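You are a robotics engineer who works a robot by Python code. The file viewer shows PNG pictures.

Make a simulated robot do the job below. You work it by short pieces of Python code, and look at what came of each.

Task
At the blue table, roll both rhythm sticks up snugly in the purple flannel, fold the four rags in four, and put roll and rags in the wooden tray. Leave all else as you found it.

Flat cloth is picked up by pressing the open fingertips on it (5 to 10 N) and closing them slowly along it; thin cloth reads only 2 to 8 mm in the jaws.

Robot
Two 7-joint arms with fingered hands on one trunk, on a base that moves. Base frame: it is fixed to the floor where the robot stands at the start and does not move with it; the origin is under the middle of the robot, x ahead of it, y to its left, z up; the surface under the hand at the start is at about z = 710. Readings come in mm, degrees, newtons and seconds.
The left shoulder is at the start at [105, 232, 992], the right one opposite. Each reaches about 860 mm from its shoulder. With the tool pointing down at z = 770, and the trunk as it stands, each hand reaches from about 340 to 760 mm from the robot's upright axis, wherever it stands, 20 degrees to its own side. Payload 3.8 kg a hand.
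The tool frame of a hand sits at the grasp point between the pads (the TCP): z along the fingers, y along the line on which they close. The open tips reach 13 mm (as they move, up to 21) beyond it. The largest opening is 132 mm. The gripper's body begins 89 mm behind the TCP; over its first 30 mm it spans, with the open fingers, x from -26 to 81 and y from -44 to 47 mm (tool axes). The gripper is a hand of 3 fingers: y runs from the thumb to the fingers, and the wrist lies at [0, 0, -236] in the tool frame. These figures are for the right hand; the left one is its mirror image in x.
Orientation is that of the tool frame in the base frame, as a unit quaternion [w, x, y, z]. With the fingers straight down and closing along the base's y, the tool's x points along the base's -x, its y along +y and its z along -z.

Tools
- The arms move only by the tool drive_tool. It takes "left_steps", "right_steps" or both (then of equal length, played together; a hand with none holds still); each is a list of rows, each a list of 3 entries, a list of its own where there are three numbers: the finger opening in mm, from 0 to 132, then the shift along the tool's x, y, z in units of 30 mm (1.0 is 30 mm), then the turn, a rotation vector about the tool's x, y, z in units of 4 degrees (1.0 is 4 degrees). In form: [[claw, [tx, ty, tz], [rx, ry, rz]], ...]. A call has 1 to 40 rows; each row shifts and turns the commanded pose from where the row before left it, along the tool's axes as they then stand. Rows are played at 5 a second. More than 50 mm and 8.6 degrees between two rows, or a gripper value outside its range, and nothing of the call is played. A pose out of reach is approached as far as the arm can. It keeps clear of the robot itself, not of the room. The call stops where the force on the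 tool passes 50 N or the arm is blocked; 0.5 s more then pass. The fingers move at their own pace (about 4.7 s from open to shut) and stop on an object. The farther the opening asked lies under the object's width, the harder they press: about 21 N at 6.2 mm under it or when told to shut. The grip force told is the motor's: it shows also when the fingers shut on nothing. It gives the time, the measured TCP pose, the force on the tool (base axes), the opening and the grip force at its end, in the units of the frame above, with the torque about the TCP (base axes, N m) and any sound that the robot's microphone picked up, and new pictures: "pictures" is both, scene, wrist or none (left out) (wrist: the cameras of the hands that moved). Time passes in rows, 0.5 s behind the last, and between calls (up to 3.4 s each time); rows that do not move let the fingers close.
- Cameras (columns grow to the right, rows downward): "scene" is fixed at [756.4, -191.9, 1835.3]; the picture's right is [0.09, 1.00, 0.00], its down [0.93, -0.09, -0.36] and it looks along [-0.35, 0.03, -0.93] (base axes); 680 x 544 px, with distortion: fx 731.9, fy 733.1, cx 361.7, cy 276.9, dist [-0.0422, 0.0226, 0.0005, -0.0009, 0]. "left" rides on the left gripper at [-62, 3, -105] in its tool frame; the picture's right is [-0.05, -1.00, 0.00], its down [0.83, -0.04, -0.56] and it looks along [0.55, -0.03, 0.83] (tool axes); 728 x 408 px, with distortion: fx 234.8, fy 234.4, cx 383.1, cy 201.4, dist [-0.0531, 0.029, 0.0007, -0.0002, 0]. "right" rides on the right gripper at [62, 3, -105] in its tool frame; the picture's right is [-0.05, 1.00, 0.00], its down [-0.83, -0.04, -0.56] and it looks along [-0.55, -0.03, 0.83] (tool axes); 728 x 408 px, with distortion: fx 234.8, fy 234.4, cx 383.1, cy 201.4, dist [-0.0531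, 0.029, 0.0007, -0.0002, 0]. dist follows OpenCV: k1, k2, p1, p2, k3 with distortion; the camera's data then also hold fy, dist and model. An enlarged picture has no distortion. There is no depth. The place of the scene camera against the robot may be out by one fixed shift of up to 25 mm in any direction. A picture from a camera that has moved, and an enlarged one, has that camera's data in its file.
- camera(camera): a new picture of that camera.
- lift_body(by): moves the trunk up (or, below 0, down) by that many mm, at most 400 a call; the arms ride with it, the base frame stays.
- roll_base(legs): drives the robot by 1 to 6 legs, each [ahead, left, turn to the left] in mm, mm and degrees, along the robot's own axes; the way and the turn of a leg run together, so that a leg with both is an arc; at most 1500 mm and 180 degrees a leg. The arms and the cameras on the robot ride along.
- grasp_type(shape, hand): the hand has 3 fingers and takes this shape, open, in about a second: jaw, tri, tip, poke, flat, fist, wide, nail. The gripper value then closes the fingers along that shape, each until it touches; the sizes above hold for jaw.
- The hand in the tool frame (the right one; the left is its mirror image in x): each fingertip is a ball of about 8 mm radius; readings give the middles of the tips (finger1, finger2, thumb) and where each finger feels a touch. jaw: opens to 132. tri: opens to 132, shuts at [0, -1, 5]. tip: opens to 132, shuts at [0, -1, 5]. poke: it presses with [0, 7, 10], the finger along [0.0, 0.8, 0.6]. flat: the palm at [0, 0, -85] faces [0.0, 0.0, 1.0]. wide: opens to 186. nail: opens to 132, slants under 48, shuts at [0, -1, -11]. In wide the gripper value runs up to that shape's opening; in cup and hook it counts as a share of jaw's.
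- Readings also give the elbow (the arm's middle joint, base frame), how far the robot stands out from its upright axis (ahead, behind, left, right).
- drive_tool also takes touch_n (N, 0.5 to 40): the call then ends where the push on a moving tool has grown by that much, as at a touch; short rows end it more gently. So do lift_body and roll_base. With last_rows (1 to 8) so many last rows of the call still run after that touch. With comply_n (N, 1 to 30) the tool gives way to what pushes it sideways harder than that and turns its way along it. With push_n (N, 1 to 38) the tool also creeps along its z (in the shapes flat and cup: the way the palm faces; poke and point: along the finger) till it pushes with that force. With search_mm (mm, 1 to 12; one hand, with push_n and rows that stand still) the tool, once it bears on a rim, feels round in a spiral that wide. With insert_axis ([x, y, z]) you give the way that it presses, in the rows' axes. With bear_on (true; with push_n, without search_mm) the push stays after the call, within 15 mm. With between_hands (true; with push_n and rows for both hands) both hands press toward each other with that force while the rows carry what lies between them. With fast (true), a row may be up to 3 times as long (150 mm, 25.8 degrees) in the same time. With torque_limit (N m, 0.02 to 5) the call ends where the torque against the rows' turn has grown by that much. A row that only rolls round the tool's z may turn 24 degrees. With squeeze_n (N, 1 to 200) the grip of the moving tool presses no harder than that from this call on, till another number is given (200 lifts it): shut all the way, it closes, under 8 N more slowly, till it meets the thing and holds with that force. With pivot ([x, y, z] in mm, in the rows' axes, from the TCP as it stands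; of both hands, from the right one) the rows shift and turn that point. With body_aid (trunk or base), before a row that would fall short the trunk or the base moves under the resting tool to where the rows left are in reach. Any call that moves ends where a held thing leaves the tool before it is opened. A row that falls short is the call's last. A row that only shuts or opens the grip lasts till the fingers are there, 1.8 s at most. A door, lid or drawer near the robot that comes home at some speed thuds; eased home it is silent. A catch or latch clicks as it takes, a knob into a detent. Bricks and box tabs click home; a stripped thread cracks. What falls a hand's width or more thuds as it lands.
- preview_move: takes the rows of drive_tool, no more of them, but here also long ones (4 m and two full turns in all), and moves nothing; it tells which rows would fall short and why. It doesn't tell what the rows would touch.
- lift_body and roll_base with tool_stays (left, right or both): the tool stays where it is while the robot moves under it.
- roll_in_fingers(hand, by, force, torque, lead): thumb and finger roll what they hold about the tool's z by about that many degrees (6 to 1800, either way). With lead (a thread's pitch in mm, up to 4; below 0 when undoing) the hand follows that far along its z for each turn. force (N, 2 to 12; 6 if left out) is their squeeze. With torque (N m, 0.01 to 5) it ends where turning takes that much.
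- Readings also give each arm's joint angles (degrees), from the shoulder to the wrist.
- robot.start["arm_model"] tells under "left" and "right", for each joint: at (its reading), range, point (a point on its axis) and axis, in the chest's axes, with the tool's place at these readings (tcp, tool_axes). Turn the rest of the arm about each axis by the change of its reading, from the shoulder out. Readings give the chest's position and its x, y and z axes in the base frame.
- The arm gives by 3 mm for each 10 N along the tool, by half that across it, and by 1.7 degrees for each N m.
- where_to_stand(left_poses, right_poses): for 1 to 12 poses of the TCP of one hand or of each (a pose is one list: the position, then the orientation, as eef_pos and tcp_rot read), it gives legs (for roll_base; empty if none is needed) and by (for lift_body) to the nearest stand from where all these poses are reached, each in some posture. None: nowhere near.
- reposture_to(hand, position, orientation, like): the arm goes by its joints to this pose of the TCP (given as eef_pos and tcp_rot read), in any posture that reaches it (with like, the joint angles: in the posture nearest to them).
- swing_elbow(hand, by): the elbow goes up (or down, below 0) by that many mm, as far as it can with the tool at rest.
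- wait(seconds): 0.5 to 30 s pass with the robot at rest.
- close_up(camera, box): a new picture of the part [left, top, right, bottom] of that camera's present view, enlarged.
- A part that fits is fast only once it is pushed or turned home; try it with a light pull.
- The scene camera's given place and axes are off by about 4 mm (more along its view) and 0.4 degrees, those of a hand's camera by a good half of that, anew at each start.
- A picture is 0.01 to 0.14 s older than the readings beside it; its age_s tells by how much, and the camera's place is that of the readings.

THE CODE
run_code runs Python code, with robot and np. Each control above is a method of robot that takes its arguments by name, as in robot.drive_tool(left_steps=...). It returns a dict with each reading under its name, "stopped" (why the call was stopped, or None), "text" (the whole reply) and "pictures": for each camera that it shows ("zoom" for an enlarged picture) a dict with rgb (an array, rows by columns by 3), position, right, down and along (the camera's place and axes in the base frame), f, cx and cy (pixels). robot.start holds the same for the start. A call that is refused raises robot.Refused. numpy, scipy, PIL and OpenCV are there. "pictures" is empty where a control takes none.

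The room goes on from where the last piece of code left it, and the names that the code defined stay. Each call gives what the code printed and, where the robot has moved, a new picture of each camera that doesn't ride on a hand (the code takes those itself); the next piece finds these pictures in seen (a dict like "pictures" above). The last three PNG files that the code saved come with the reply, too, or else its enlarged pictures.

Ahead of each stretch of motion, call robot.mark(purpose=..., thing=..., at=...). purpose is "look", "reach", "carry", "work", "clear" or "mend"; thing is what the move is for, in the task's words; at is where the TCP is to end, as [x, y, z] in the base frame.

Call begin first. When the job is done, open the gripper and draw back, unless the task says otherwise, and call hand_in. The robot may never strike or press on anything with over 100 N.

Request:
begin()

```text
The code runs in /workdir/runs/start0.
time: 0.0
left_eef_pos: [437.3, -10.9, 919.0]
left_tcp_rot: [-0.003, 0.003, 1.0, 0.0]
left_force: [0.0, 0.0, 0.0]
left_ft_torque: [0.0, 0.0, 0.0]
left_finger_gap: 131.9
left_gripper_force: 0.0
left_shape: jaw
left_fingertips: [[-12.1, 73.3, 4.6], [11.6, 74.0, 5.2], [-0.2, -74.3, 4.1]]
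left_joint angles: [139.1, 44.6, -71.0, 100.2, -68.7, 98.2, -1.3]
left_elbow: [405.9, 282.0, 1103.0]
right_eef_pos: [355.4, -363.9, 946.5]
right_tcp_rot: [0.003, 0.004, 1.0, 0.0]
right_force: [0.0, 0.0, 0.0]
right_ft_torque: [0.0, 0.0, 0.0]
right_finger_gap: 131.9
right_gripper_force: 0.1
right_shape: jaw
right_fingertips: [[12.1, 73.8, 5.1], [-12.0, 73.9, 4.5], [-0.1, -75.1, 3.7]]
right_joint angles: [-51.6, 106.1, 115.6, 118.1, 117.3, -107.5, -44.8]
right_elbow: [138.2, -542.2, 1078.9]
trunk travel left (down, up): [-279.0, 203.0]
robot x, y, heading: [0.6, 3.1, -0.2]
stands out: [530.0, 290.0, 340.0, 620.0]
chest position: [58.4, -0.1, 982.5]
chest axes: [[0.8317, 0.0, -0.5552], [0.0, 1.0, 0.0], [0.5552, 0.0, 0.8317]]
at 0 s; pictures: scene
```

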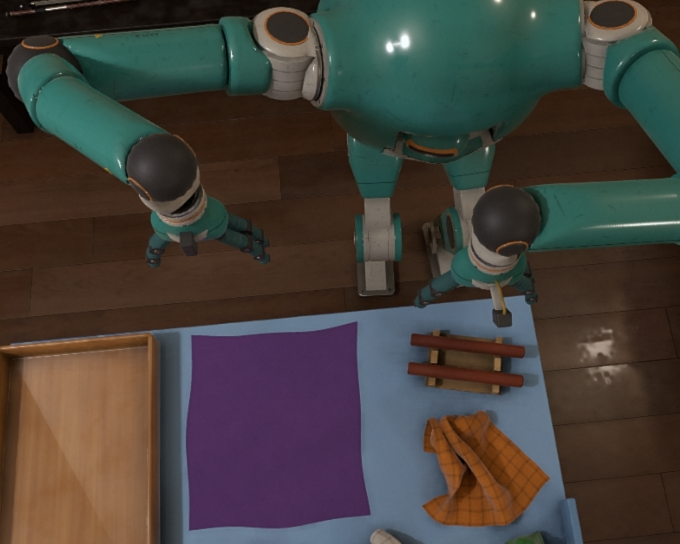

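```python
from PIL import Image
print(robot.start.keys())
print(robot.start['text'])
print(robot.start['arm_model'])
def save(p,name,scale=1):
    im=Image.fromarray(p['rgb'])
    if scale!=1: im=im.resize((int(im.width*scale),int(im.height*scale)),Image.LANCZOS)
    im.save(name)
P={}
for c in ['scene','left','right']:
    r=robot.camera(camera=c)
    P[c]=r['pictures'][c]
    print({k:v for k,v in P[c].items() if k!='rgb'})
    save(P[c],c+'.png',2)
```

```text
dict_keys(['stopped', 'text', 'time', 'left_eef_pos', 'left_tcp_rot', 'left_force', 'left_ft_torque', 'left_finger_gap', 'left_gripper_force', 'left_shape', 'left_fingertips', 'left_joint angles', 'left_elbow', 'right_eef_pos', 'right_tcp_rot', 'right_force', 'right_ft_torque', 'right_finger_gap', 'right_gripper_force', 'right_shape', 'right_fingertips', 'right_joint angles', 'right_elbow', 'trunk travel left (down, up)', 'robot x, y, heading', 'stands out', 'chest position', 'chest axes', 'pictures', 'arm_model'])
time: 0.0
left_eef_pos: [437.3, -10.9, 919.0]
left_tcp_rot: [-0.003, 0.003, 1.0, 0.0]
left_force: [0.0, 0.0, 0.0]
left_ft_torque: [0.0, 0.0, 0.0]
left_finger_gap: 131.9
left_gripper_force: 0.0
left_shape: jaw
left_fingertips: [[-12.1, 73.3, 4.6], [11.6, 74.0, 5.2], [-0.2, -74.3, 4.1]]
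left_joint angles: [139.1, 44.6, -71.0, 100.2, -68.7, 98.2, -1.3]
left_elbow: [405.9, 282.0, 1103.0]
right_eef_pos: [355.4, -363.9, 946.5]
right_tcp_rot: [0.003, 0.004, 1.0, 0.0]
right_force: [0.0, 0.0, 0.0]
right_ft_torque: [0.0, 0.0, 0.0]
right_finger_gap: 131.9
right_gripper_force: 0.1
right_shape: jaw
right_fingertips: [[12.1, 73.8, 5.1], [-12.0, 73.9, 4.5], [-0.1, -75.1, 3.7]]
right_joint angles: [-51.6, 106.1, 115.6, 118.1, 117.3, -107.5, -44.8]
right_elbow: [138.2, -542.2, 1078.9]
trunk travel left (down, up): [-279.0, 203.0]
robot x, y, heading: [0.6, 3.1, -0.2]
stands out: [530.0, 290.0, 340.0, 620.0]
chest position: [58.4, -0.1, 982.5]
chest axes: [[0.8317, 0.0, -0.5552], [0.0, 1.0, 0.0], [0.5552, 0.0, 0.8317]]
{'left': {'at': [139.1, 44.59, -71.05, 100.18, -68.73, 98.15, -1.27], 'range': [[-66.0, 170.0], [-23.0, 147.0], [-147.0, 147.0], [2.0, 144.0], [-164.0, 164.0], [-115.0, 115.0], [-172.0, 172.0]], 'point': [[20.0, 173.9, 0.0], [33.4, 232.3, 34.2], [89.6, 255.7, 109.4], [221.9, 281.7, 292.7], [233.0, 189.4, 328.9], [220.1, -10.9, 354.7], [250.4, -10.9, 308.8]], 'axis': [[0.0, -0.9553, -0.2955], [-0.7558, -0.1935, 0.6256], [-0.5813, -0.2414, -0.777], [0.8127, -0.1258, -0.5689], [0.0638, 0.9898, -0.1277], [0.8345, 0.0173, 0.5507], [-0.5508, -0.0001, 0.8346]], 'slides': [False, False, False, False, False, False, False], 'tcp': [350.3, -10.8, 157.5], 'tool_axes': [[-0.8346, 0.0049, -0.5508], [0.004, 1.0, 0.0028], [0.5508, 0.0001, -0.8346]]}, 'right': {'at': [-51.56, 106.05, 115.62, 118.13, 117.32, -107.5, -44.79], 'range': [[-66.0, 170.0], [-23.0, 147.0], [-147.0, 147.0], [2.0, 144.0], [-164.0, 164.0], [-115.0, 115.0], [-172.0, 172.0]], 'point': [[20.0, -173.9, 0.0], [4.0, -240.6, 7.4], [2.5, -333.4, 34.8], [12.0, -542.4, 124.4], [55.1, -500.0, 203.7], [134.6,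 -364.2, 330.9], [165.4, -364.1, 285.3]], 'axis': [[0.0, -0.9553, 0.2955], [-0.6216, 0.2315, 0.7483], [-0.0155, -0.9588, 0.2837], [-0.8992, 0.1375, 0.4154], [0.393, 0.6713, 0.6284], [0.5837, -0.7102, 0.3937], [0.5596, 0.0004, -0.8288]], 'slides': [False, False, False, False, False, False, False], 'tcp': [266.8, -364.1, 135.0], 'tool_axes': [[-0.8288, 0.008, -0.5595], [0.0064, 1.0, 0.0048], [0.5596, 0.0004, -0.8288]]}}
{'position': array([ 756.4, -191.9, 1835.3]), 'right': array([0.0921, 0.9958, 0.    ]), 'down': array([ 0.9308, -0.0861, -0.3552]), 'along': array([-0.3537,  0.0327, -0.9348]), 'f': 731.9, 'cx': 361.7, 'cy': 276.9, 'fy': 733.1, 'dist': array([-0.0422,  0.0226,  0.0005, -0.0009,  0.    ]), 'model': 'radial', 'age_s': 0.022}
{'position': array([ 500.8,   -8.4, 1023. ]), 'right': array([ 0.0469, -0.9989, -0.0013]), 'down': array([-0.8278, -0.0395,  0.5596]), 'along': array([-0.559 , -0.0252, -0.8287]), 'f': 234.8, 'cx': 383.1, 'cy': 201.4, 'fy': 234.4, 'dist': array([-0.0531,  0.029 ,  0.0007, -0.0002,  0.    ]), 'model': 'radial', 'age_s': 0.047}
{'position': array([ 292.8, -360.6, 1049.8]), 'right': array([0.0601, 0.9982, 0.0015]), 'down': array([ 0.8273, -0.0507,  0.5594]), 'along': array([ 0.5584, -0.0324, -0.8289]), 'f': 234.8, 'cx': 383.1, 'cy': 201.4, 'fy': 234.4, 'dist': array([-0.0531,  0.029 ,  0.0007, -0.0002,  0.    ]), 'model': 'radial', 'age_s': 0.03}
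at 0 s; pictures: scene.png, left.png, right.png
```

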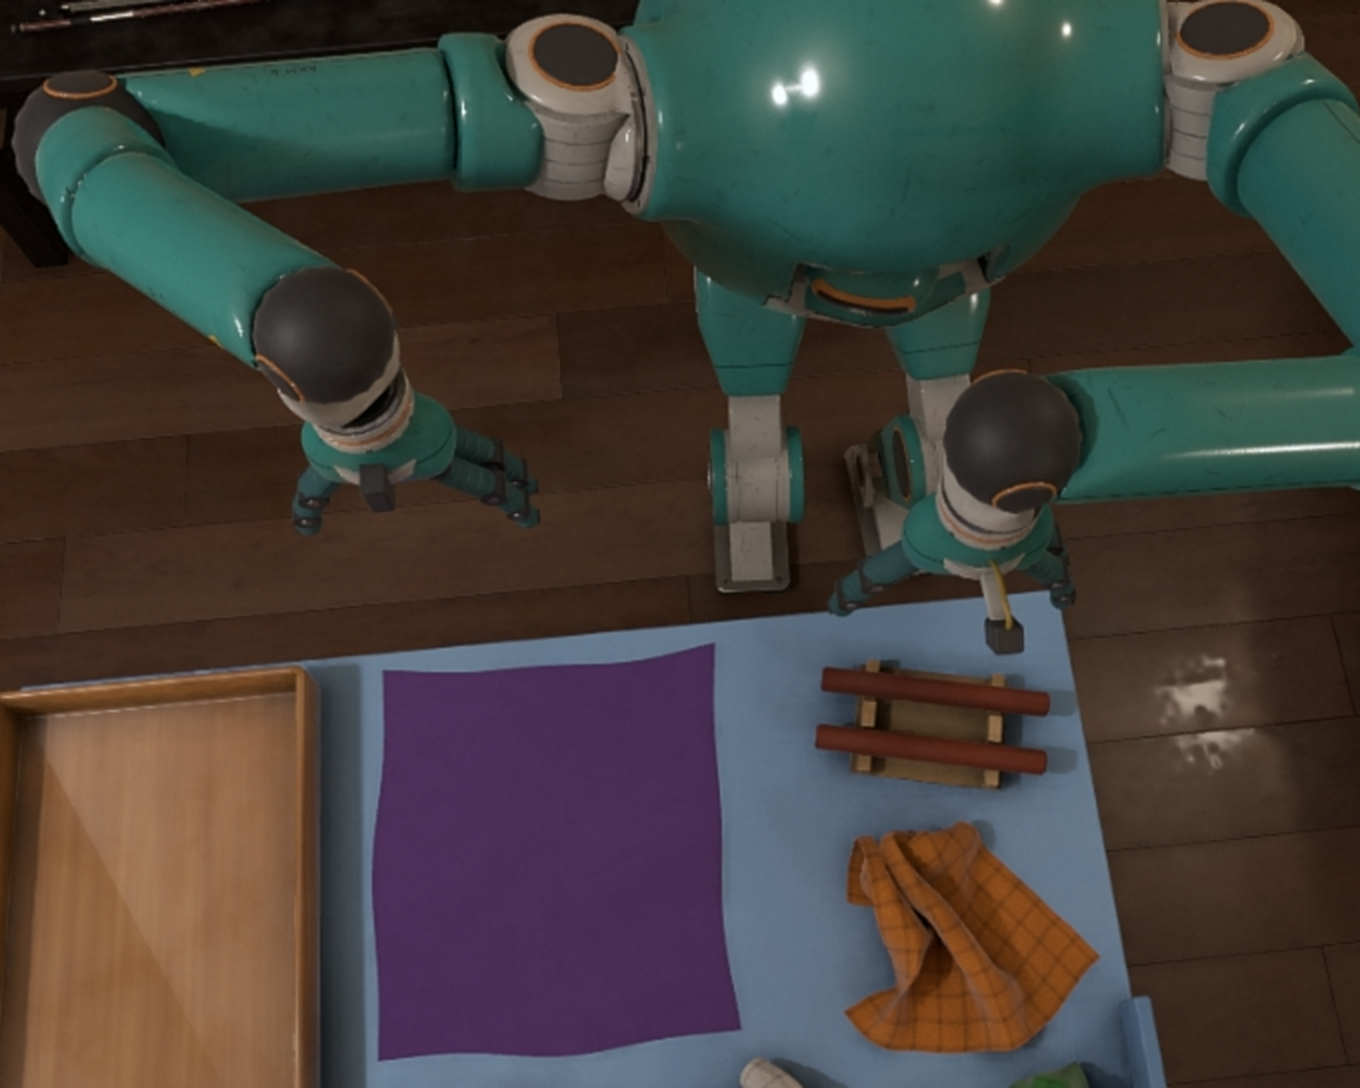

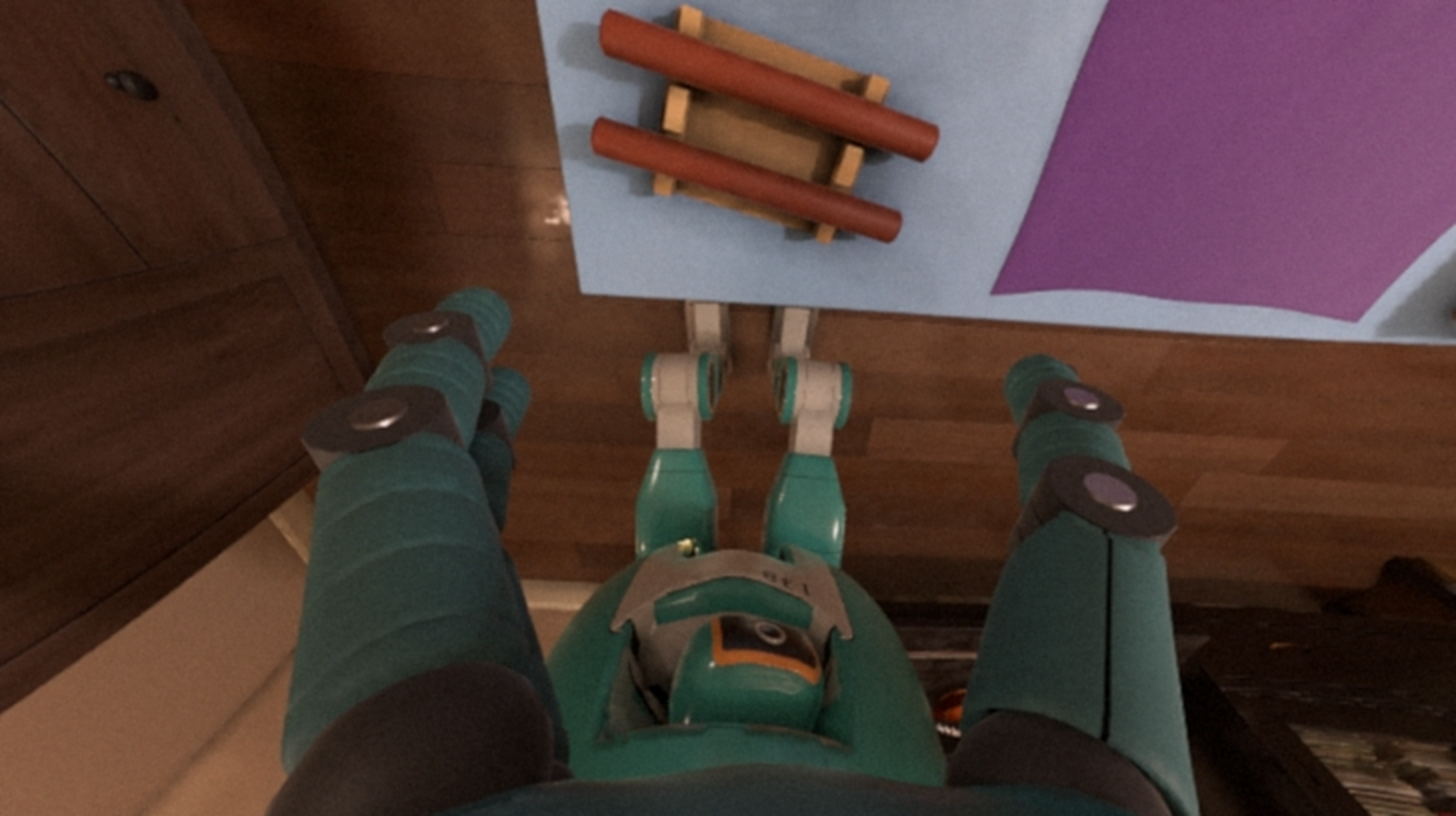

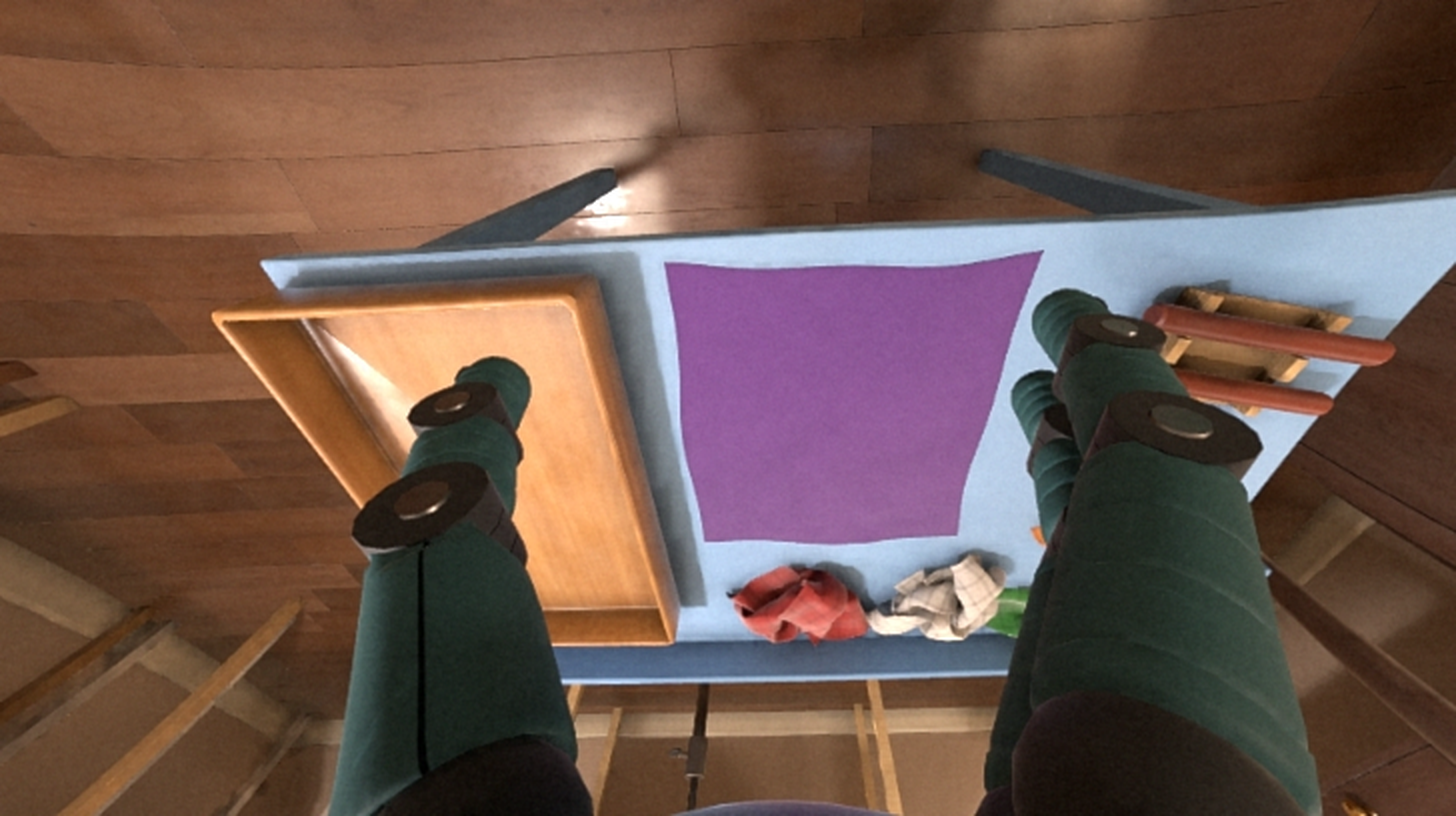

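```python
import cv2, os
from scipy.spatial.transform import Rotation as Rot
helper = r'''
import numpy as np, cv2
from PIL import Image, ImageDraw
from scipy.spatial.transform import Rotation as Rot
def Kof(p):
    return np.array([[p['f'],0,p['cx']],[0,p.get('fy',p['f']),p['cy']],[0,0,1.]])
def Dof(p):
    return np.array(p['dist'],float) if 'dist' in p and p['dist'] is not None else np.zeros(5)
def Rof(p):
    return np.array([p['right'],p['down'],p['along']],float)
def ray(p,u,v):
    n=cv2.undistortPointsIter(np.array([[[u,v]]],float),Kof(p),Dof(p),None,None,(cv2.TERM_CRITERIA_COUNT|cv2.TERM_CRITERIA_EPS,50,1e-9))[0,0]
    d=Rof(p).T@np.array([n[0],n[1],1.]); return np.array(p['position'],float),d/np.linalg.norm(d)
def onz(p,u,v,z):
    o,d=ray(p,u,v); return o+d*(z-o[2])/d[2]
def proj(p,X):
    X=np.atleast_2d(np.array(X,float)); c=(X-p['position'])@Rof(p).T
    zz=np.where(c[:,2]>1,c[:,2],np.nan)
    x=c[:,0]/zz;y=c[:,1]/zz;r2=x*x+y*y;k1,k2,p1,p2,k3=Dof(p)
    s=1+k1*r2+k2*r2*r2+k3*r2**3
    xd=x*s+2*p1*x*y+p2*(r2+2*x*x); yd=y*s+p1*(r2+2*y*y)+2*p2*x*y
    K=Kof(p); return np.stack([K[0,0]*xd+K[0,2],K[1,1]*yd+K[1,2]],1)
def tri(obs):
    A=np.zeros((3,3));b=np.zeros(3);rs=[]
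    for p,u,v in obs:
        o,d=ray(p,u,v);M=np.eye(3)-np.outer(d,d);A+=M;b+=M@o;rs.append((o,M))
    X=np.linalg.solve(A,b); return X,[round(float(np.linalg.norm(M@(X-o))),1) for o,M in rs]
def topview(p,x0,x1,y0,y1,z,s=2,grid=50,name=None,pts=None):
    # rows: x grows downward; columns: y grows to the right (as the scene camera)
    xs=x0+(np.arange(int((x1-x0)*s))+.5)/s; ys=y0+(np.arange(int((y1-y0)*s))+.5)/s
    Y,X=np.meshgrid(ys,xs); uv=proj(p,np.stack([X.ravel(),Y.ravel(),np.full(X.size,z)],1))
    uv=np.nan_to_num(uv,nan=-10).astype(np.float32).reshape(X.shape+(2,))
    im=cv2.remap(np.ascontiguousarray(p['rgb']),uv[...,0],uv[...,1],cv2.INTER_CUBIC)
    if name:
        I=Image.fromarray(im);D=ImageDraw.Draw(I,'RGBA')
        if grid:
            for x in range(int(np.ceil(x0/grid)*grid),int(x1),grid):
                D.line([(0,(x-x0)*s),(I.width,(x-x0)*s)],fill=(255,255,255,70));D.text((2,(x-x0)*s),str(x),fill=(255,255,0,255),font_size=14)
            for y in range(int(np.ceil(y0/grid)*grid),int(y1),grid):
                D.line([((y-y0)*s,0),((y-y0)*s,I.height)],fill=(255,255,255,70));D.text(((y-y0)*s+2,2),str(y),fill=(255,255,0,255),font_size=14)
        if pts is not None:
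            for q in pts:
                cx,cy=(q[1]-y0)*s,(q[0]-x0)*s; D.ellipse([cx-4,cy-4,cx+4,cy+4],outline=(0,255,0,255),width=2)
        I.save(name)
    return im
def save(p,name,scale=1):
    im=Image.fromarray(p['rgb'])
    if scale!=1: im=im.resize((int(im.width*scale),int(im.height*scale)),Image.LANCZOS)
    im.save(name)
'''
open('helper.py','w').write(helper); exec(helper)
S=P['scene'];L=P['left'];R=P['right']
for nm,obs in {'fl near-left':[(S,715/2,644/2),(L,991/2,294/2),(R,1043/2,251/2)],
 'fl near-right':[(S,383/2,671/2),(L,1358/2,321/2),(R,665/2,263/2)],
 'fl far-right':[(S,379/2,1060/2),(R,704/2,541/2)],
 'fl far-left':[(S,741/2,1029/2),(R,957/2,535/2)],
 'table near-left':[(S,1057/2,591/2),(L,582/2,293/2)]}.items():
    print(nm,tri(obs),[onz(p,u,v,710).round(1) for p,u,v in obs])
topview(S,330,900,-720,150,710,1.6,name='a.png')
topview(R,330,1000,-800,200,710,1.4,name='b.png')
z=robot.close_up(camera='right',box=[340,250,540,360])['pictures']['zoom']; save(z,'c.png'); print(z['rgb'].shape)
```

```text
fl near-left (array([ 399.76863286, -167.02126208,  714.93385035]), [8.5, 7.9, 0.8]) [array([ 407.1, -166.4,  710. ]), array([ 389.6, -171.5,  710. ]), array([ 400.5, -164.6,  710. ])]
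fl near-right (array([ 393.86361608, -436.36426678,  711.39256566]), [11.7, 10.5, 3.5]) [array([ 405.2, -432.8,  710. ]), array([ 382.1, -442.5,  710. ]), array([ 393.9, -440.3,  710. ])]
fl far-right (array([ 700.39452942, -446.46467402,  708.62336469]), [6.6, 6.6]) [array([ 700.8, -439.4,  710. ]), array([ 700.2, -452.9,  710. ])]
fl far-left (array([ 704.03387626, -175.85894122,  713.34350842]), [2.1, 2.1]) [array([ 703.1, -173.9,  710. ]), array([ 708.8, -176. ,  710. ])]
table near-left (array([394.25969887, 104.4735267 , 743.12904899]), [5.0, 5.0]) [array([388. , 115.8, 710. ]), array([376.5, 115.4, 710. ])]
(409, 728, 3)
at 0 s; pictures: a.png, b.png, c.png
```

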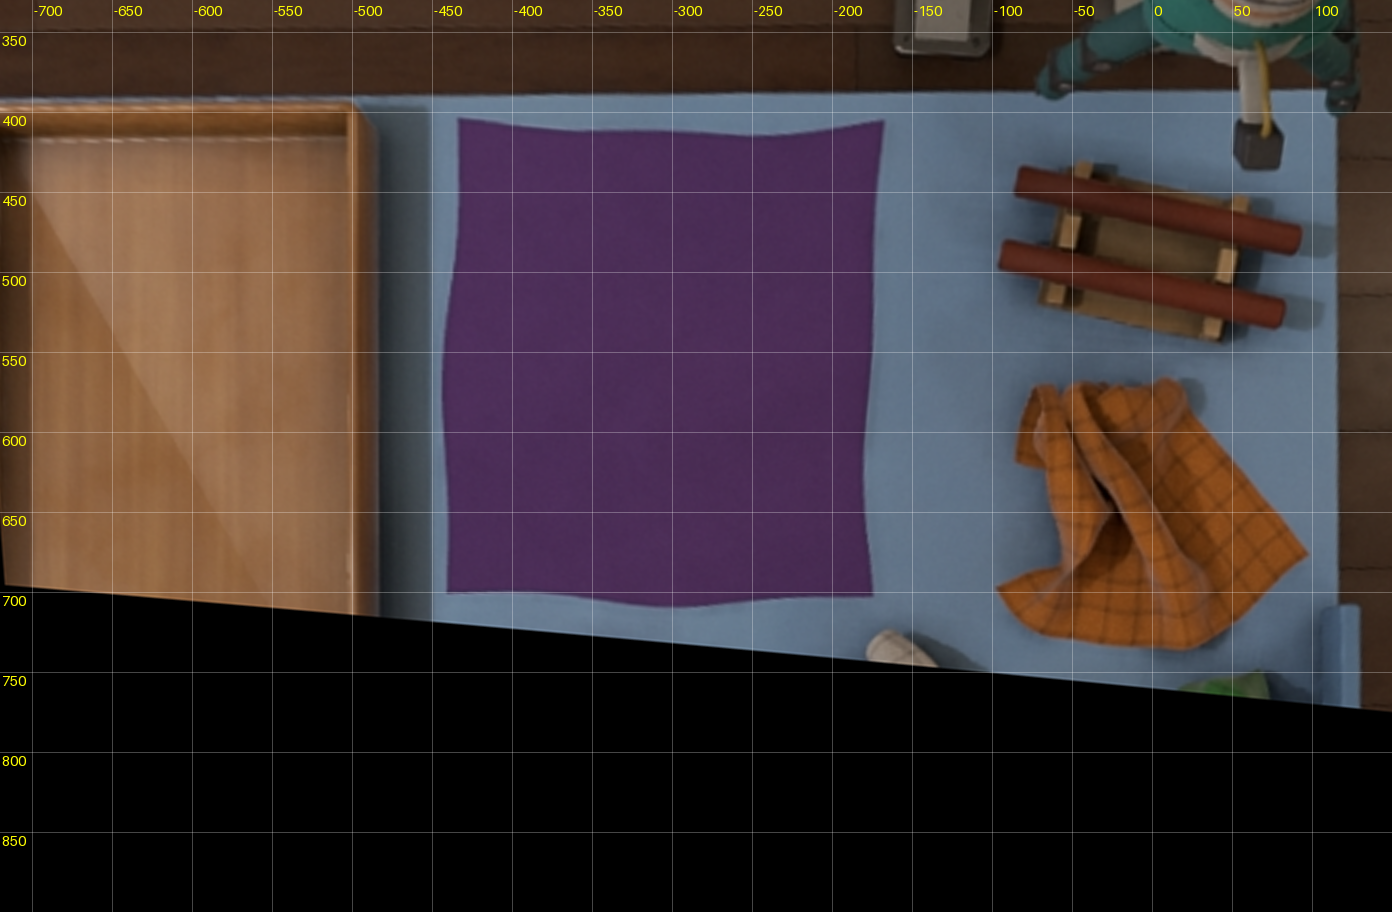

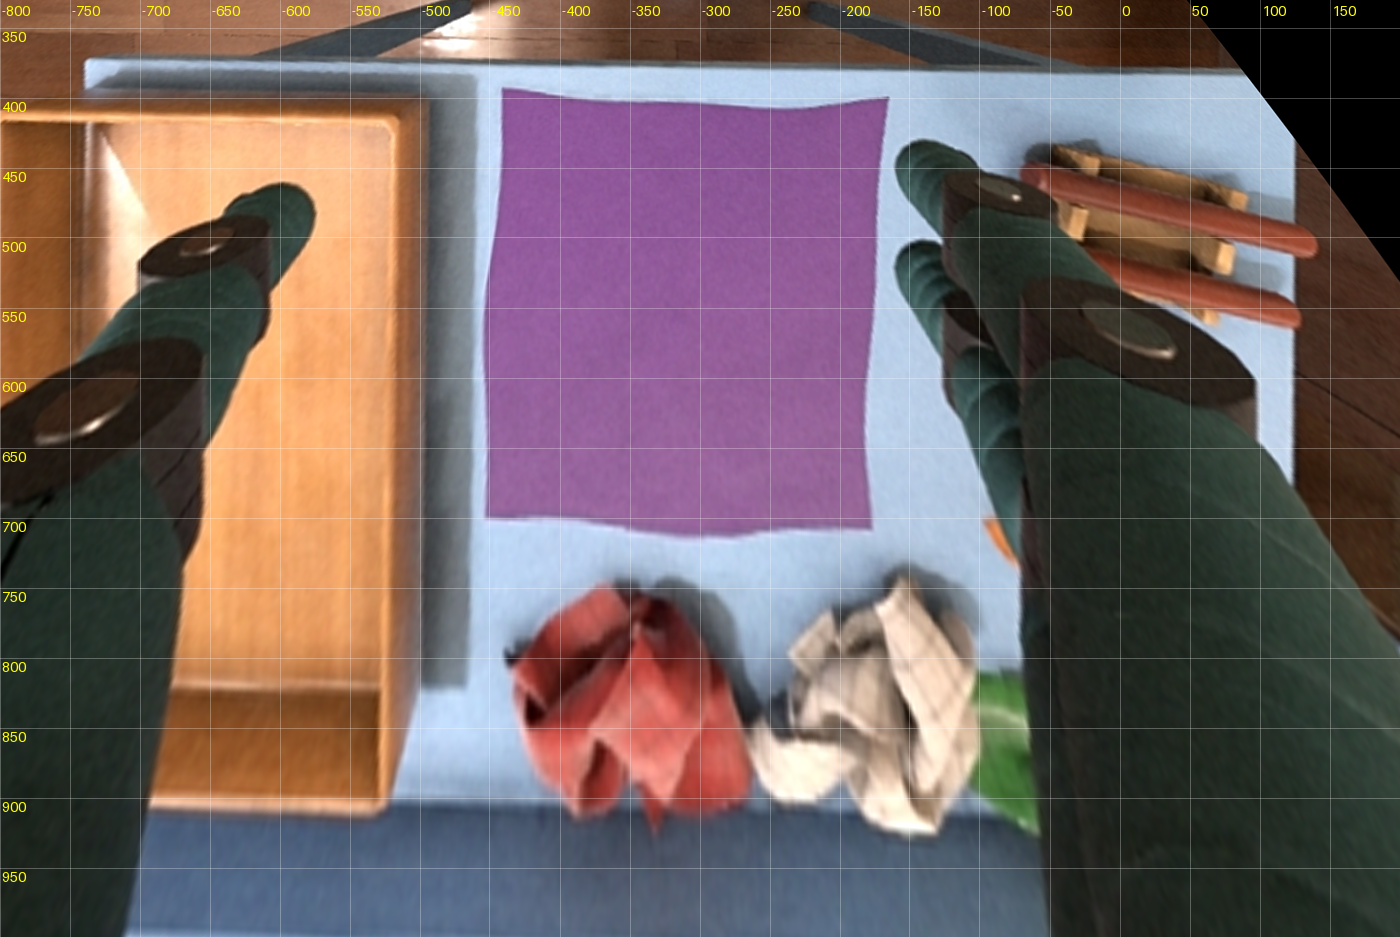

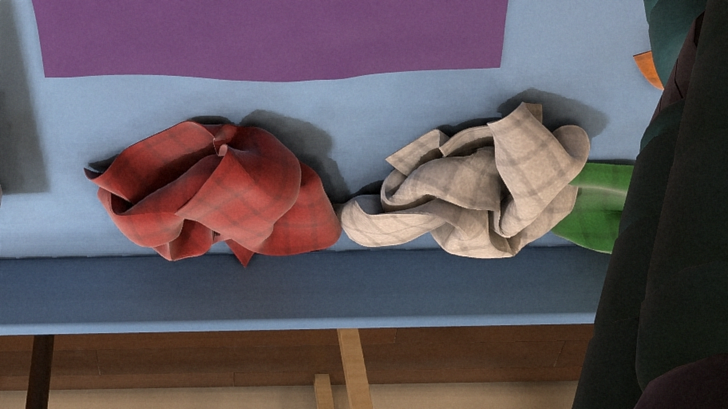

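```python
def zoom(cam,box,name=None,scale=2):
    z=robot.close_up(camera=cam,box=[int(b) for b in box])['pictures']['zoom']
    if name: save(z,name,scale)
    return z
Z1=zoom('scene',[395,285,555,413],'a.png'); print({k:v for k,v in Z1.items() if k!='rgb'},Z1['rgb'].shape)
Z2=zoom('left',[260,0,530,152],'b.png')
Z3=zoom('right',[490,85,728,219],'c.png')
print(onz(R,605/2,180/2,0),onz(R,985/2,160/2,0), onz(S,750/2,590/2,0))
```

```text
{'position': array([ 756.4, -191.9, 1835.3]), 'right': array([0.0921, 0.9958, 0.    ]), 'down': array([ 0.9308, -0.0861, -0.3552]), 'along': array([-0.3537,  0.0327, -0.9348]), 'f': 3091.7, 'cx': -140.8, 'cy': -32.7, 'age_s': 0.022} (545, 680, 3)
[ 424.32350481 -700.42076892    0.        ] [432.23089554  77.65723146   0.        ] [116.38899664 -97.23117858   0.        ]
at 0 s; pictures: a.png, b.png, c.png
```

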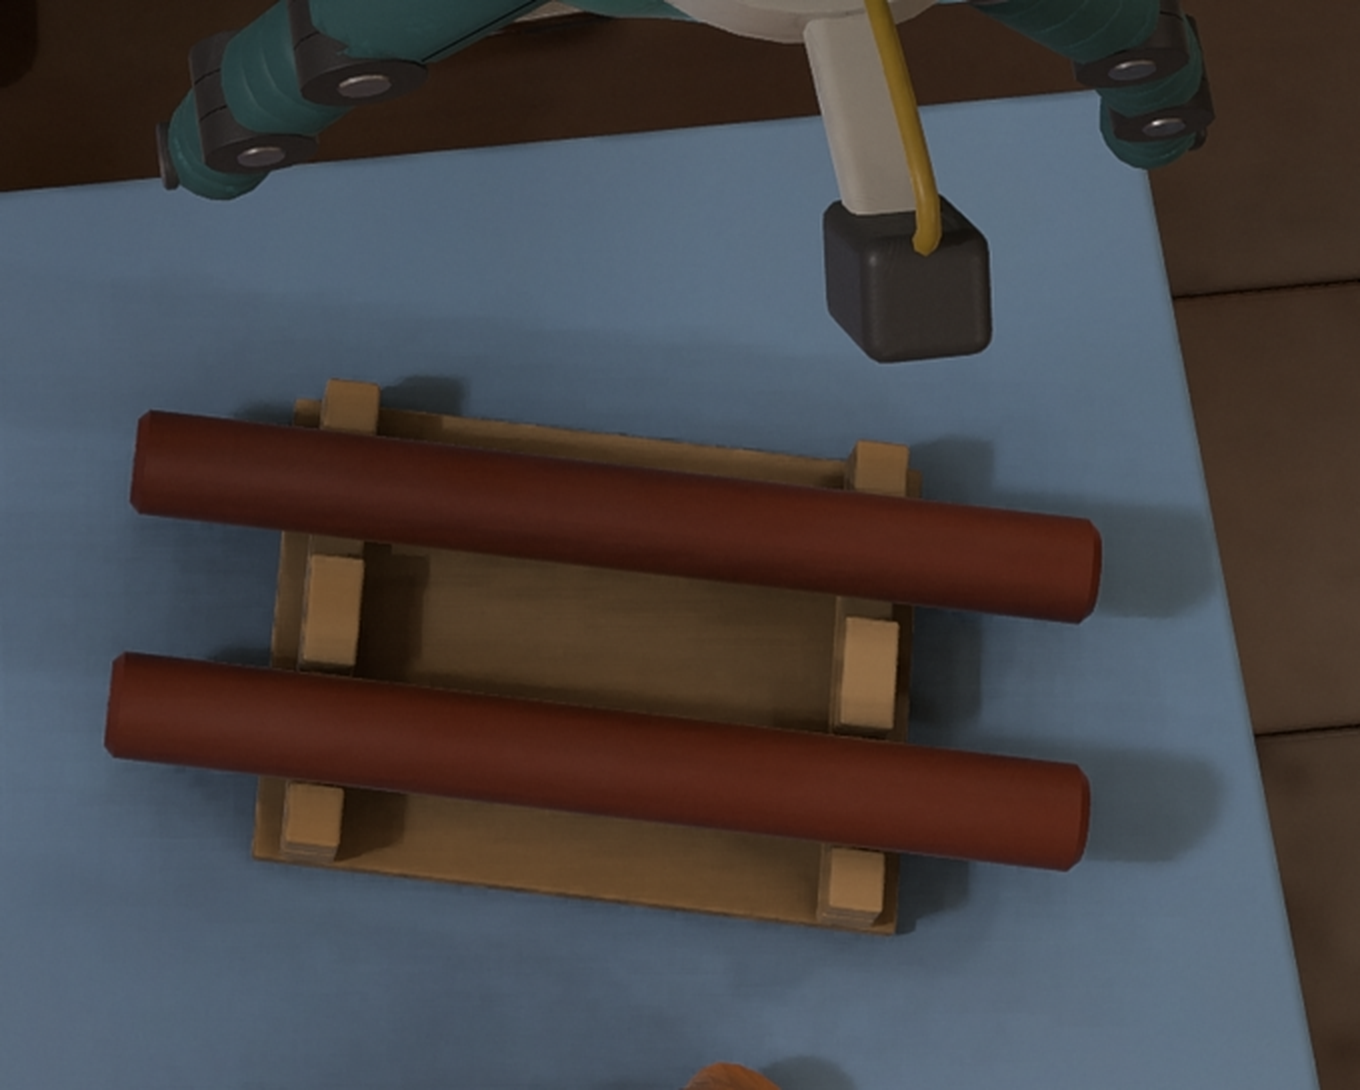

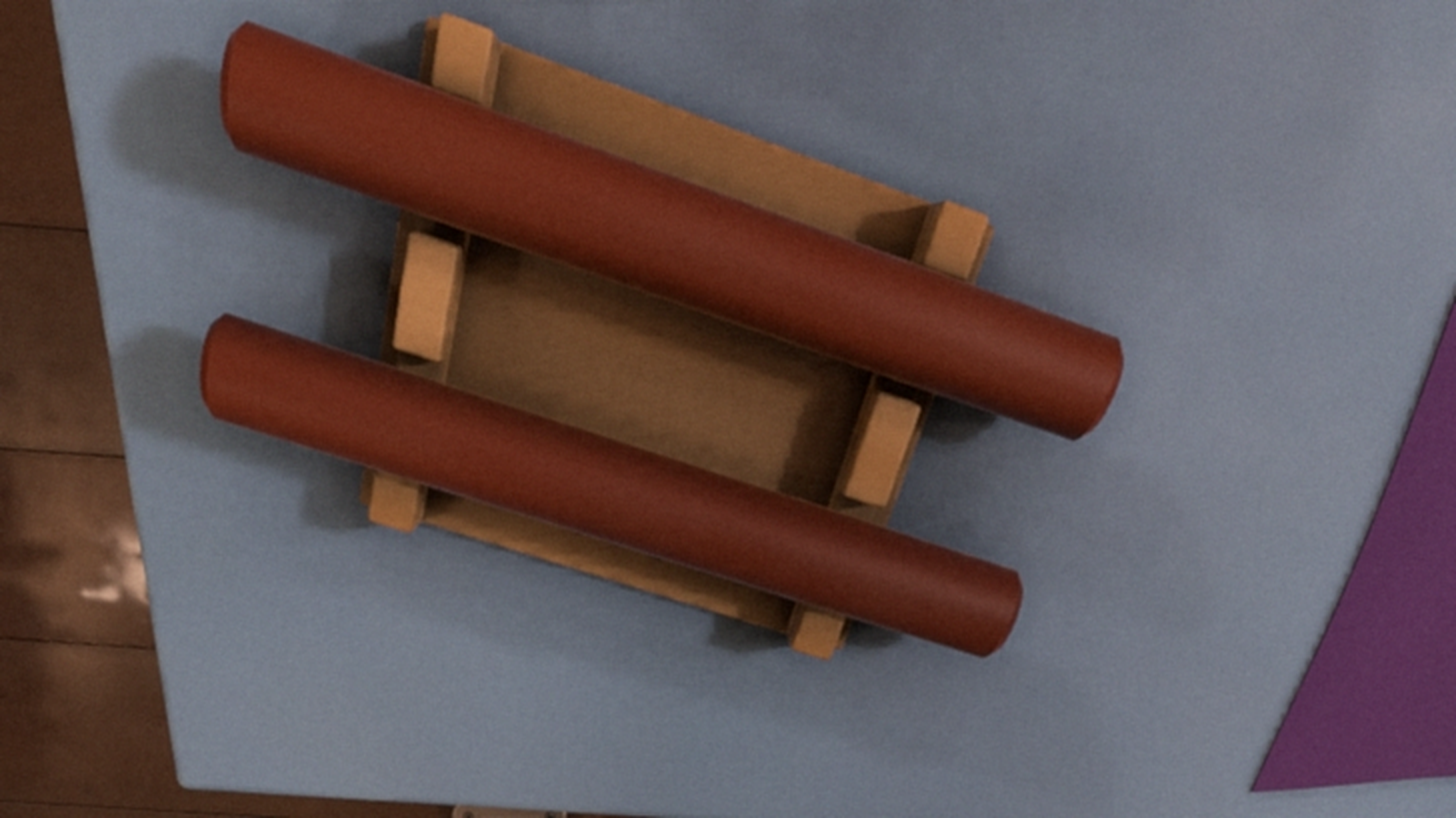

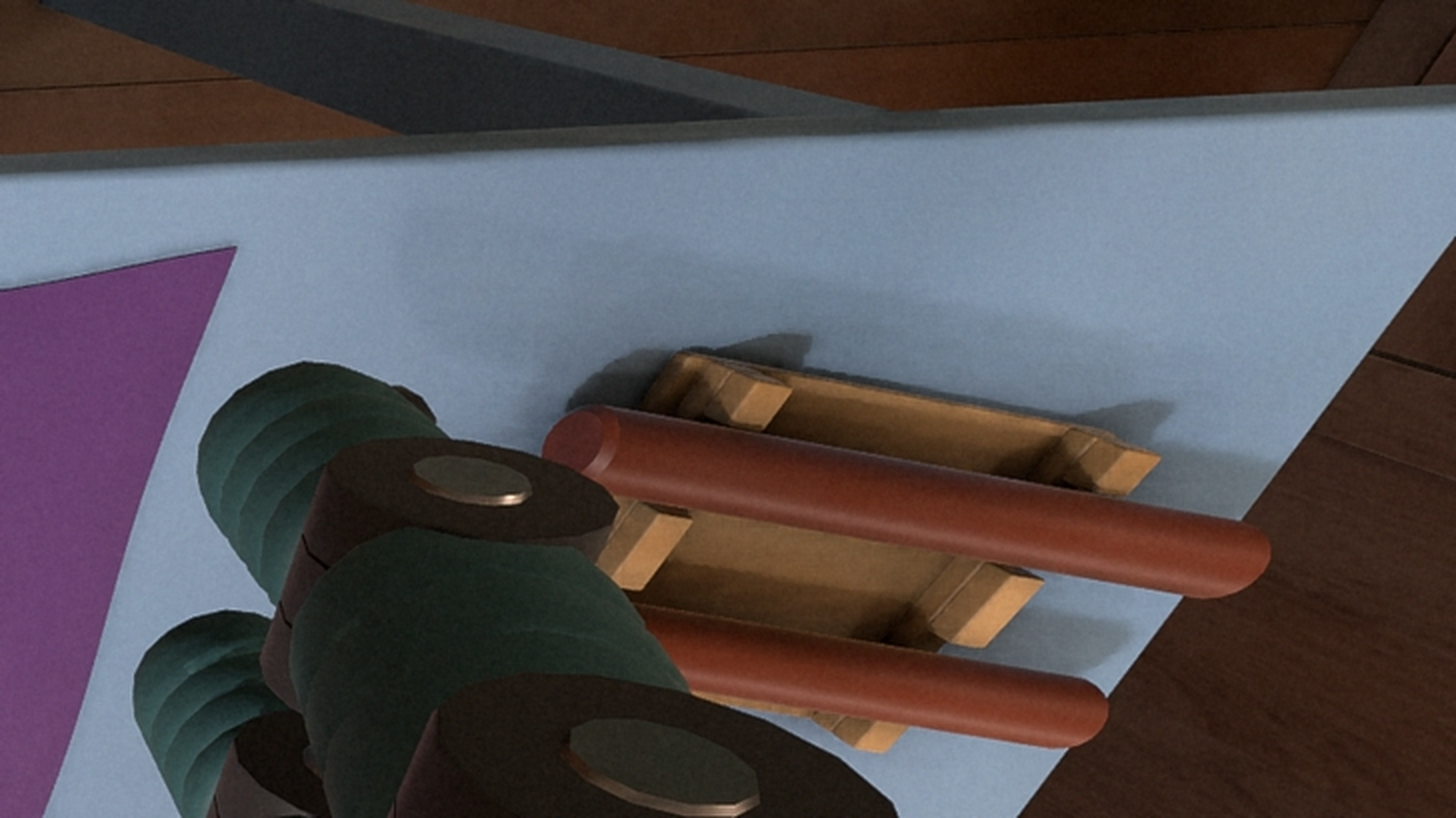

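```python
from scipy.optimize import least_squares
def purple(im):
    h=cv2.cvtColor(im,cv2.COLOR_RGB2HSV).astype(int); return (h[...,0]>125)&(h[...,0]<172)&(h[...,1]>60)
def corner(cam,u,v,w=60):
    H,W=P[cam]['rgb'].shape[:2]; h=w*H/W
    z=zoom(cam,[u-w,v-h,u+w,v+h]); m=cv2.medianBlur(purple(z['rgb']).astype(np.uint8),5)
    n,lab,st,ce=cv2.connectedComponentsWithStats(m); k=1+np.argmax(st[1:,4]); ys,xs=np.nonzero(lab==k)
    d=np.array([W/2,H/2])-ce[k]; d=np.sign(d); i=np.argmax(xs*d[0]+ys*d[1]); return (cam,z,xs[i],ys[i])
obs={}
obs['fnl']=[corner('scene',357,322),corner('left',495,147),corner('right',521,125)]
obs['fnr']=[corner('scene',191,335),corner('left',679,160,48),corner('right',332,131)]
obs['ffr']=[corner('scene',190,530,16),corner('right',352,270,40)]
obs['ffl']=[corner('scene',370,514,30),corner('right',478,267,40)]
pp={'nr':[(353,393),(818,636),(759,402)],'nl':[(881,458),(394,506),(1128,471)],'mr':[(334,611),(882,450),(650,550)],'ml':[(870,673),(426,297),(995,611)],'fr':[(313,817),(958,240)],'fl':[(856,880),(463,57)]}
for k,v in pp.items(): obs[k]=[(c,z,u/2,w/2) for (c,z),(u,w) in zip([('scene',Z1),('left',Z2),('right',Z3)],v)]
def adj(p,d):
    q=dict(p); Rm=Rot.from_rotvec(np.radians(d[3:6])).as_matrix(); q['position']=p['position']+d[:3]
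    for k in ['right','down','along']: q[k]=Rm@p[k]
    return q
def fk_tips(r,h):
    q=r[h+'_tcp_rot'];Rm=Rot.from_quat([q[1],q[2],q[3],q[0]]).as_matrix(); return np.array(r[h+'_eef_pos'])+np.array(r[h+'_fingertips'])@Rm.T
print(fk_tips(robot.start,'left'),proj(Z1,fk_tips(robot.start,'left'))*2)
keys=list(obs); X0=np.array([tri([(z,u,v) for c,z,u,v in obs[k]])[0] for k in keys])
ci={'scene':0,'left':1,'right':2}
def res(x):
    d=x[:18].reshape(3,6); X=x[18:].reshape(-1,3); r=[]
    for k,Xi in zip(keys,X):
        for c,z,u,v in obs[k]:
            o,dd=ray(adj(z,d[ci[c]]),u,v); e=(Xi-o)-dd*((Xi-o)@dd); r+=list(e/0.7)
    r+=list(d[0]/[14,14,14,.3,.3,.3])+list(d[1]/[3,3,3,.3,.3,.3])+list(d[2]/[3,3,3,.3,.3,.3])
    r+=list((X[:4,2]-X[:4,2].mean())/0.3)+list((X[4:,2]-X[4:,2].mean())/0.3)
    return np.array(r)
s=least_squares(res,np.r_[np.zeros(18),X0.ravel()]); print(s.cost); D=s.x[:18].reshape(3,6); print(D.round(2))
for k,Xi in zip(keys,s.x[18:].reshape(-1,3)): print(k,Xi.round(1))
print(proj(adj(Z1,D[0]),fk_tips(robot.start,'left'))*2)
```

```text
[[449.81175699  62.32616473 914.32616473]
 [426.11321016  63.16836037 913.86836037]
 [437.02960127 -85.1997888  914.9002112 ]] [[1140.93164751   60.26087658]
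 [1119.7640354   -78.56142317]
 [ 204.78505395   64.16975883]]
11.706190959529803
[[-8.88 -1.16  7.5  -0.33  0.13 -0.64]
 [ 1.19 -1.06  2.32  0.09 -0.08  0.49]
 [-0.78  1.12 -2.66 -0.12  0.24  0.26]]
fnl [ 393.8 -170.1  716.3]
fnr [ 389.  -437.3  716.3]
ffr [ 686.6 -448.1  716.3]
ffl [ 692.  -180.   716.4]
nr [430.5 -48.2 735.5]
nl [453.   47.7 735.6]
mr [469.9 -56.9 735.5]
ml [492.2  38.8 735.5]
fr [507.8 -66.1 735.5]
fl [529.9  29.9 735.5]
[[1159.94222509  121.15641164]
 [1136.97787942  -17.50280939]
 [ 227.16834657  136.80051527]]
at 0 s; pictures: 016_zoom.png, 017_zoom.png, 018_zoom.png
```

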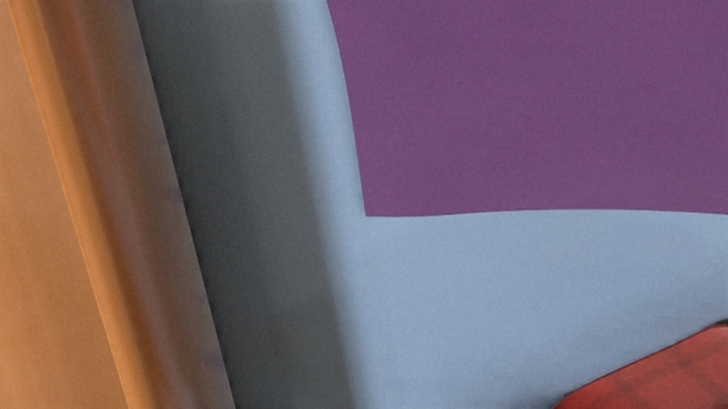

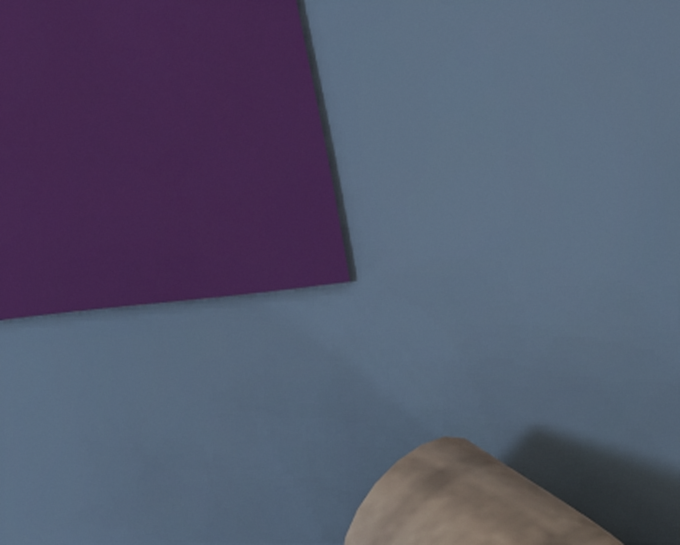

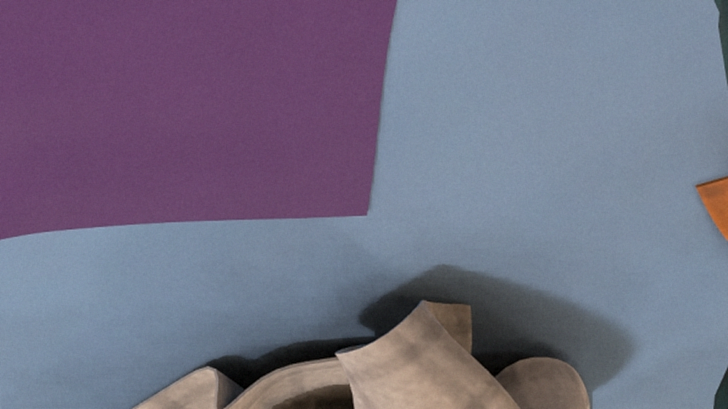

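```python
DS=D[0].copy()
Z1a,Z2a,Z3a=adj(Z1,D[0]),adj(Z2,D[1]),adj(Z3,D[2])
for nm,o in {'near R':[(Z1a,137,462),(Z2a,1008,615),(Z3a,572,442)],'near L':[(Z1a,1096,571),(Z2a,208,367),(Z3a,1240,558)],'far R':[(Z1a,112,705),(Z2a,1103,390)],'far L':[(Z1a,1084,818),(Z2a,230,87),(Z3a,1083,712)]}.items():
    print(nm,tri([(p,u/2,v/2) for p,u,v in o]))
print('dia',np.linalg.norm(onz(Z1a,600/2,457/2,737)-onz(Z1a,588/2,563/2,737)))
Sa=adj(S,DS);Ra=adj(R,D[2])
print('tray near-left top',tri([(Sa,305/2,668/2),(Ra,578/2,297/2)]))
for n,(u,v) in {'tray nr top':(213,315),'tray fl top':(675,645)}.items():
    print(n,[onz(Ra,u/2,v/2,z).round(0) for z in (750,760,770)])
print('table',onz(Ra,262/2,262/2,715),onz(Ra,800/2,640/2,715),onz(Ra,600/2,640/2,715))
helper2=r'''
def q2R(q): return Rot.from_quat([q[1],q[2],q[3],q[0]]).as_matrix()
def R2q(M):
    q=Rot.from_matrix(M).as_quat(); return [float(q[3]),float(q[0]),float(q[1]),float(q[2])]
def Rz(a): return Rot.from_euler('z',a,degrees=True).as_matrix()
def Ry(a): return Rot.from_euler('y',a,degrees=True).as_matrix()
def Rx(a): return Rot.from_euler('x',a,degrees=True).as_matrix()
def ori(yaw,lean=0,leandir=0):
    # tool down; tool y (thumb->fingers) heads along azimuth yaw; then the tips lean by `lean` deg toward azimuth leandir
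    y=np.array([np.cos(np.radians(yaw)),np.sin(np.radians(yaw)),0]); z=np.array([0,0,-1.]); M=np.stack([np.cross(y,z),y,z],1)
    d=np.array([np.cos(np.radians(leandir)),np.sin(np.radians(leandir)),0]); ax=np.cross(z,d)
    return Rot.from_rotvec(ax*np.radians(lean)).as_matrix()@M
'''
exec(helper2); open('helper.py','a').write(helper2)
AM=robot.start['arm_model']
def fk(h,q,full=False):
    m=AM[h]; T=np.eye(4); pts=[]
    for i in range(7):
        a=np.array(m['axis'][i]);a/=np.linalg.norm(a);p=np.array(m['point'][i]); pts.append(T[:3,:3]@p+T[:3,3])
        Rm=Rot.from_rotvec(a*np.radians(q[i]-m['at'][i])).as_matrix(); A=np.eye(4);A[:3,:3]=Rm;A[:3,3]=p-Rm@p; T=T@A
    pos=T[:3,:3]@np.array(m['tcp'])+T[:3,3]; M=T[:3,:3]@np.array(m['tool_axes']).T
    return (pos,M,np.array(pts)) if full else (pos,M)
C=np.array(robot.start['chest axes']).T; c0=np.array(robot.start['chest position'])
for h in ['left','right']:
    p,M,pts=fk(h,AM[h]['at'],True); print(c0+C@p,(C@M).round(2),(pts@C.T+c0).round(0))
```

```text
near R (array([438.47329497, -89.8623404 , 737.2464416 ]), [0.6, 0.5, 0.5])
near L (array([477.729718  ,  83.03261622, 740.01233826]), [1.2, 0.3, 1.4])
far R (array([ 484.06191516, -100.15488332,  737.91863821]), [0.3, 0.3])
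far L (array([522.81666436,  72.4169477 , 740.00322504]), [1.2, 0.5, 1.5])
dia 20.491536988524114
tray near-left top (array([ 395.02702412, -487.58858797,  759.57091569]), [0.3, 0.3])
tray nr top [array([ 397., -746.,  750.]), array([ 393., -733.,  760.]), array([ 390., -720.,  770.])]
tray fl top [array([ 830., -498.,  750.]), array([ 812., -493.,  760.]), array([ 794., -489.,  770.])]
table [ 371.30839612 -728.20133558  715.        ] [ 889.55031435 -348.75822126  715.        ] [ 877.60917765 -611.70077236  715.        ]
[437.18851 -10.9     919.00619] [[-1.    0.   -0.01]
 [ 0.    1.    0.  ]
 [ 0.01  0.   -1.  ]] [[  75.  174.  971.]
 [ 105.  232.  992.]
 [ 194.  256. 1024.]
 [ 405.  282. 1103.]
 [ 435.  189. 1127.]
 [ 438.  -11. 1155.]
 [ 438.  -11. 1100.]]
[ 355.24956 -364.2      946.65214] [[-1.    0.01  0.01]
 [ 0.01  1.    0.  ]
 [-0.01  0.   -1.  ]] [[  75. -174.  971.]
 [  66. -241.  986.]
 [  80. -334. 1010.]
 [ 137. -542. 1079.]
 [ 217. -500. 1121.]
 [ 354. -364. 1183.]
 [ 354. -364. 1128.]]
at 0 s; pictures: none, as the robot has not moved
```

```python
Za=adj(zoom('scene',[0,0,340,272],'a.png'),DS)
Zb=adj(zoom('left',[428,239,728,408],'b.png'),D[1])
print('leg foot',onz(Sa,20,130,0))
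for z in (500,600,700,800): print(z,onz(Sa,0,40,z).round(),onz(Sa,220,22,z).round())
La=adj(L,D[1])
print(onz(La,600,302,0).round(),onz(La,700,290,0).round(),onz(La,270,292,0).round())
```

```text
leg foot [-5.22375999e+02 -1.08743750e+03  2.27373675e-13]
500 [-425. -908.  500.] [-417. -405.  500.]
600 [-337. -854.  600.] [-330. -390.  600.]
700 [-250. -801.  700.] [-243. -374.  700.]
800 [-163. -748.  800.] [-157. -358.  800.]
[-1014. -1745.     0.] [ -801. -2286.     0.] [-1029.   733.     0.]
at 0 s; pictures: a.png, b.png
```

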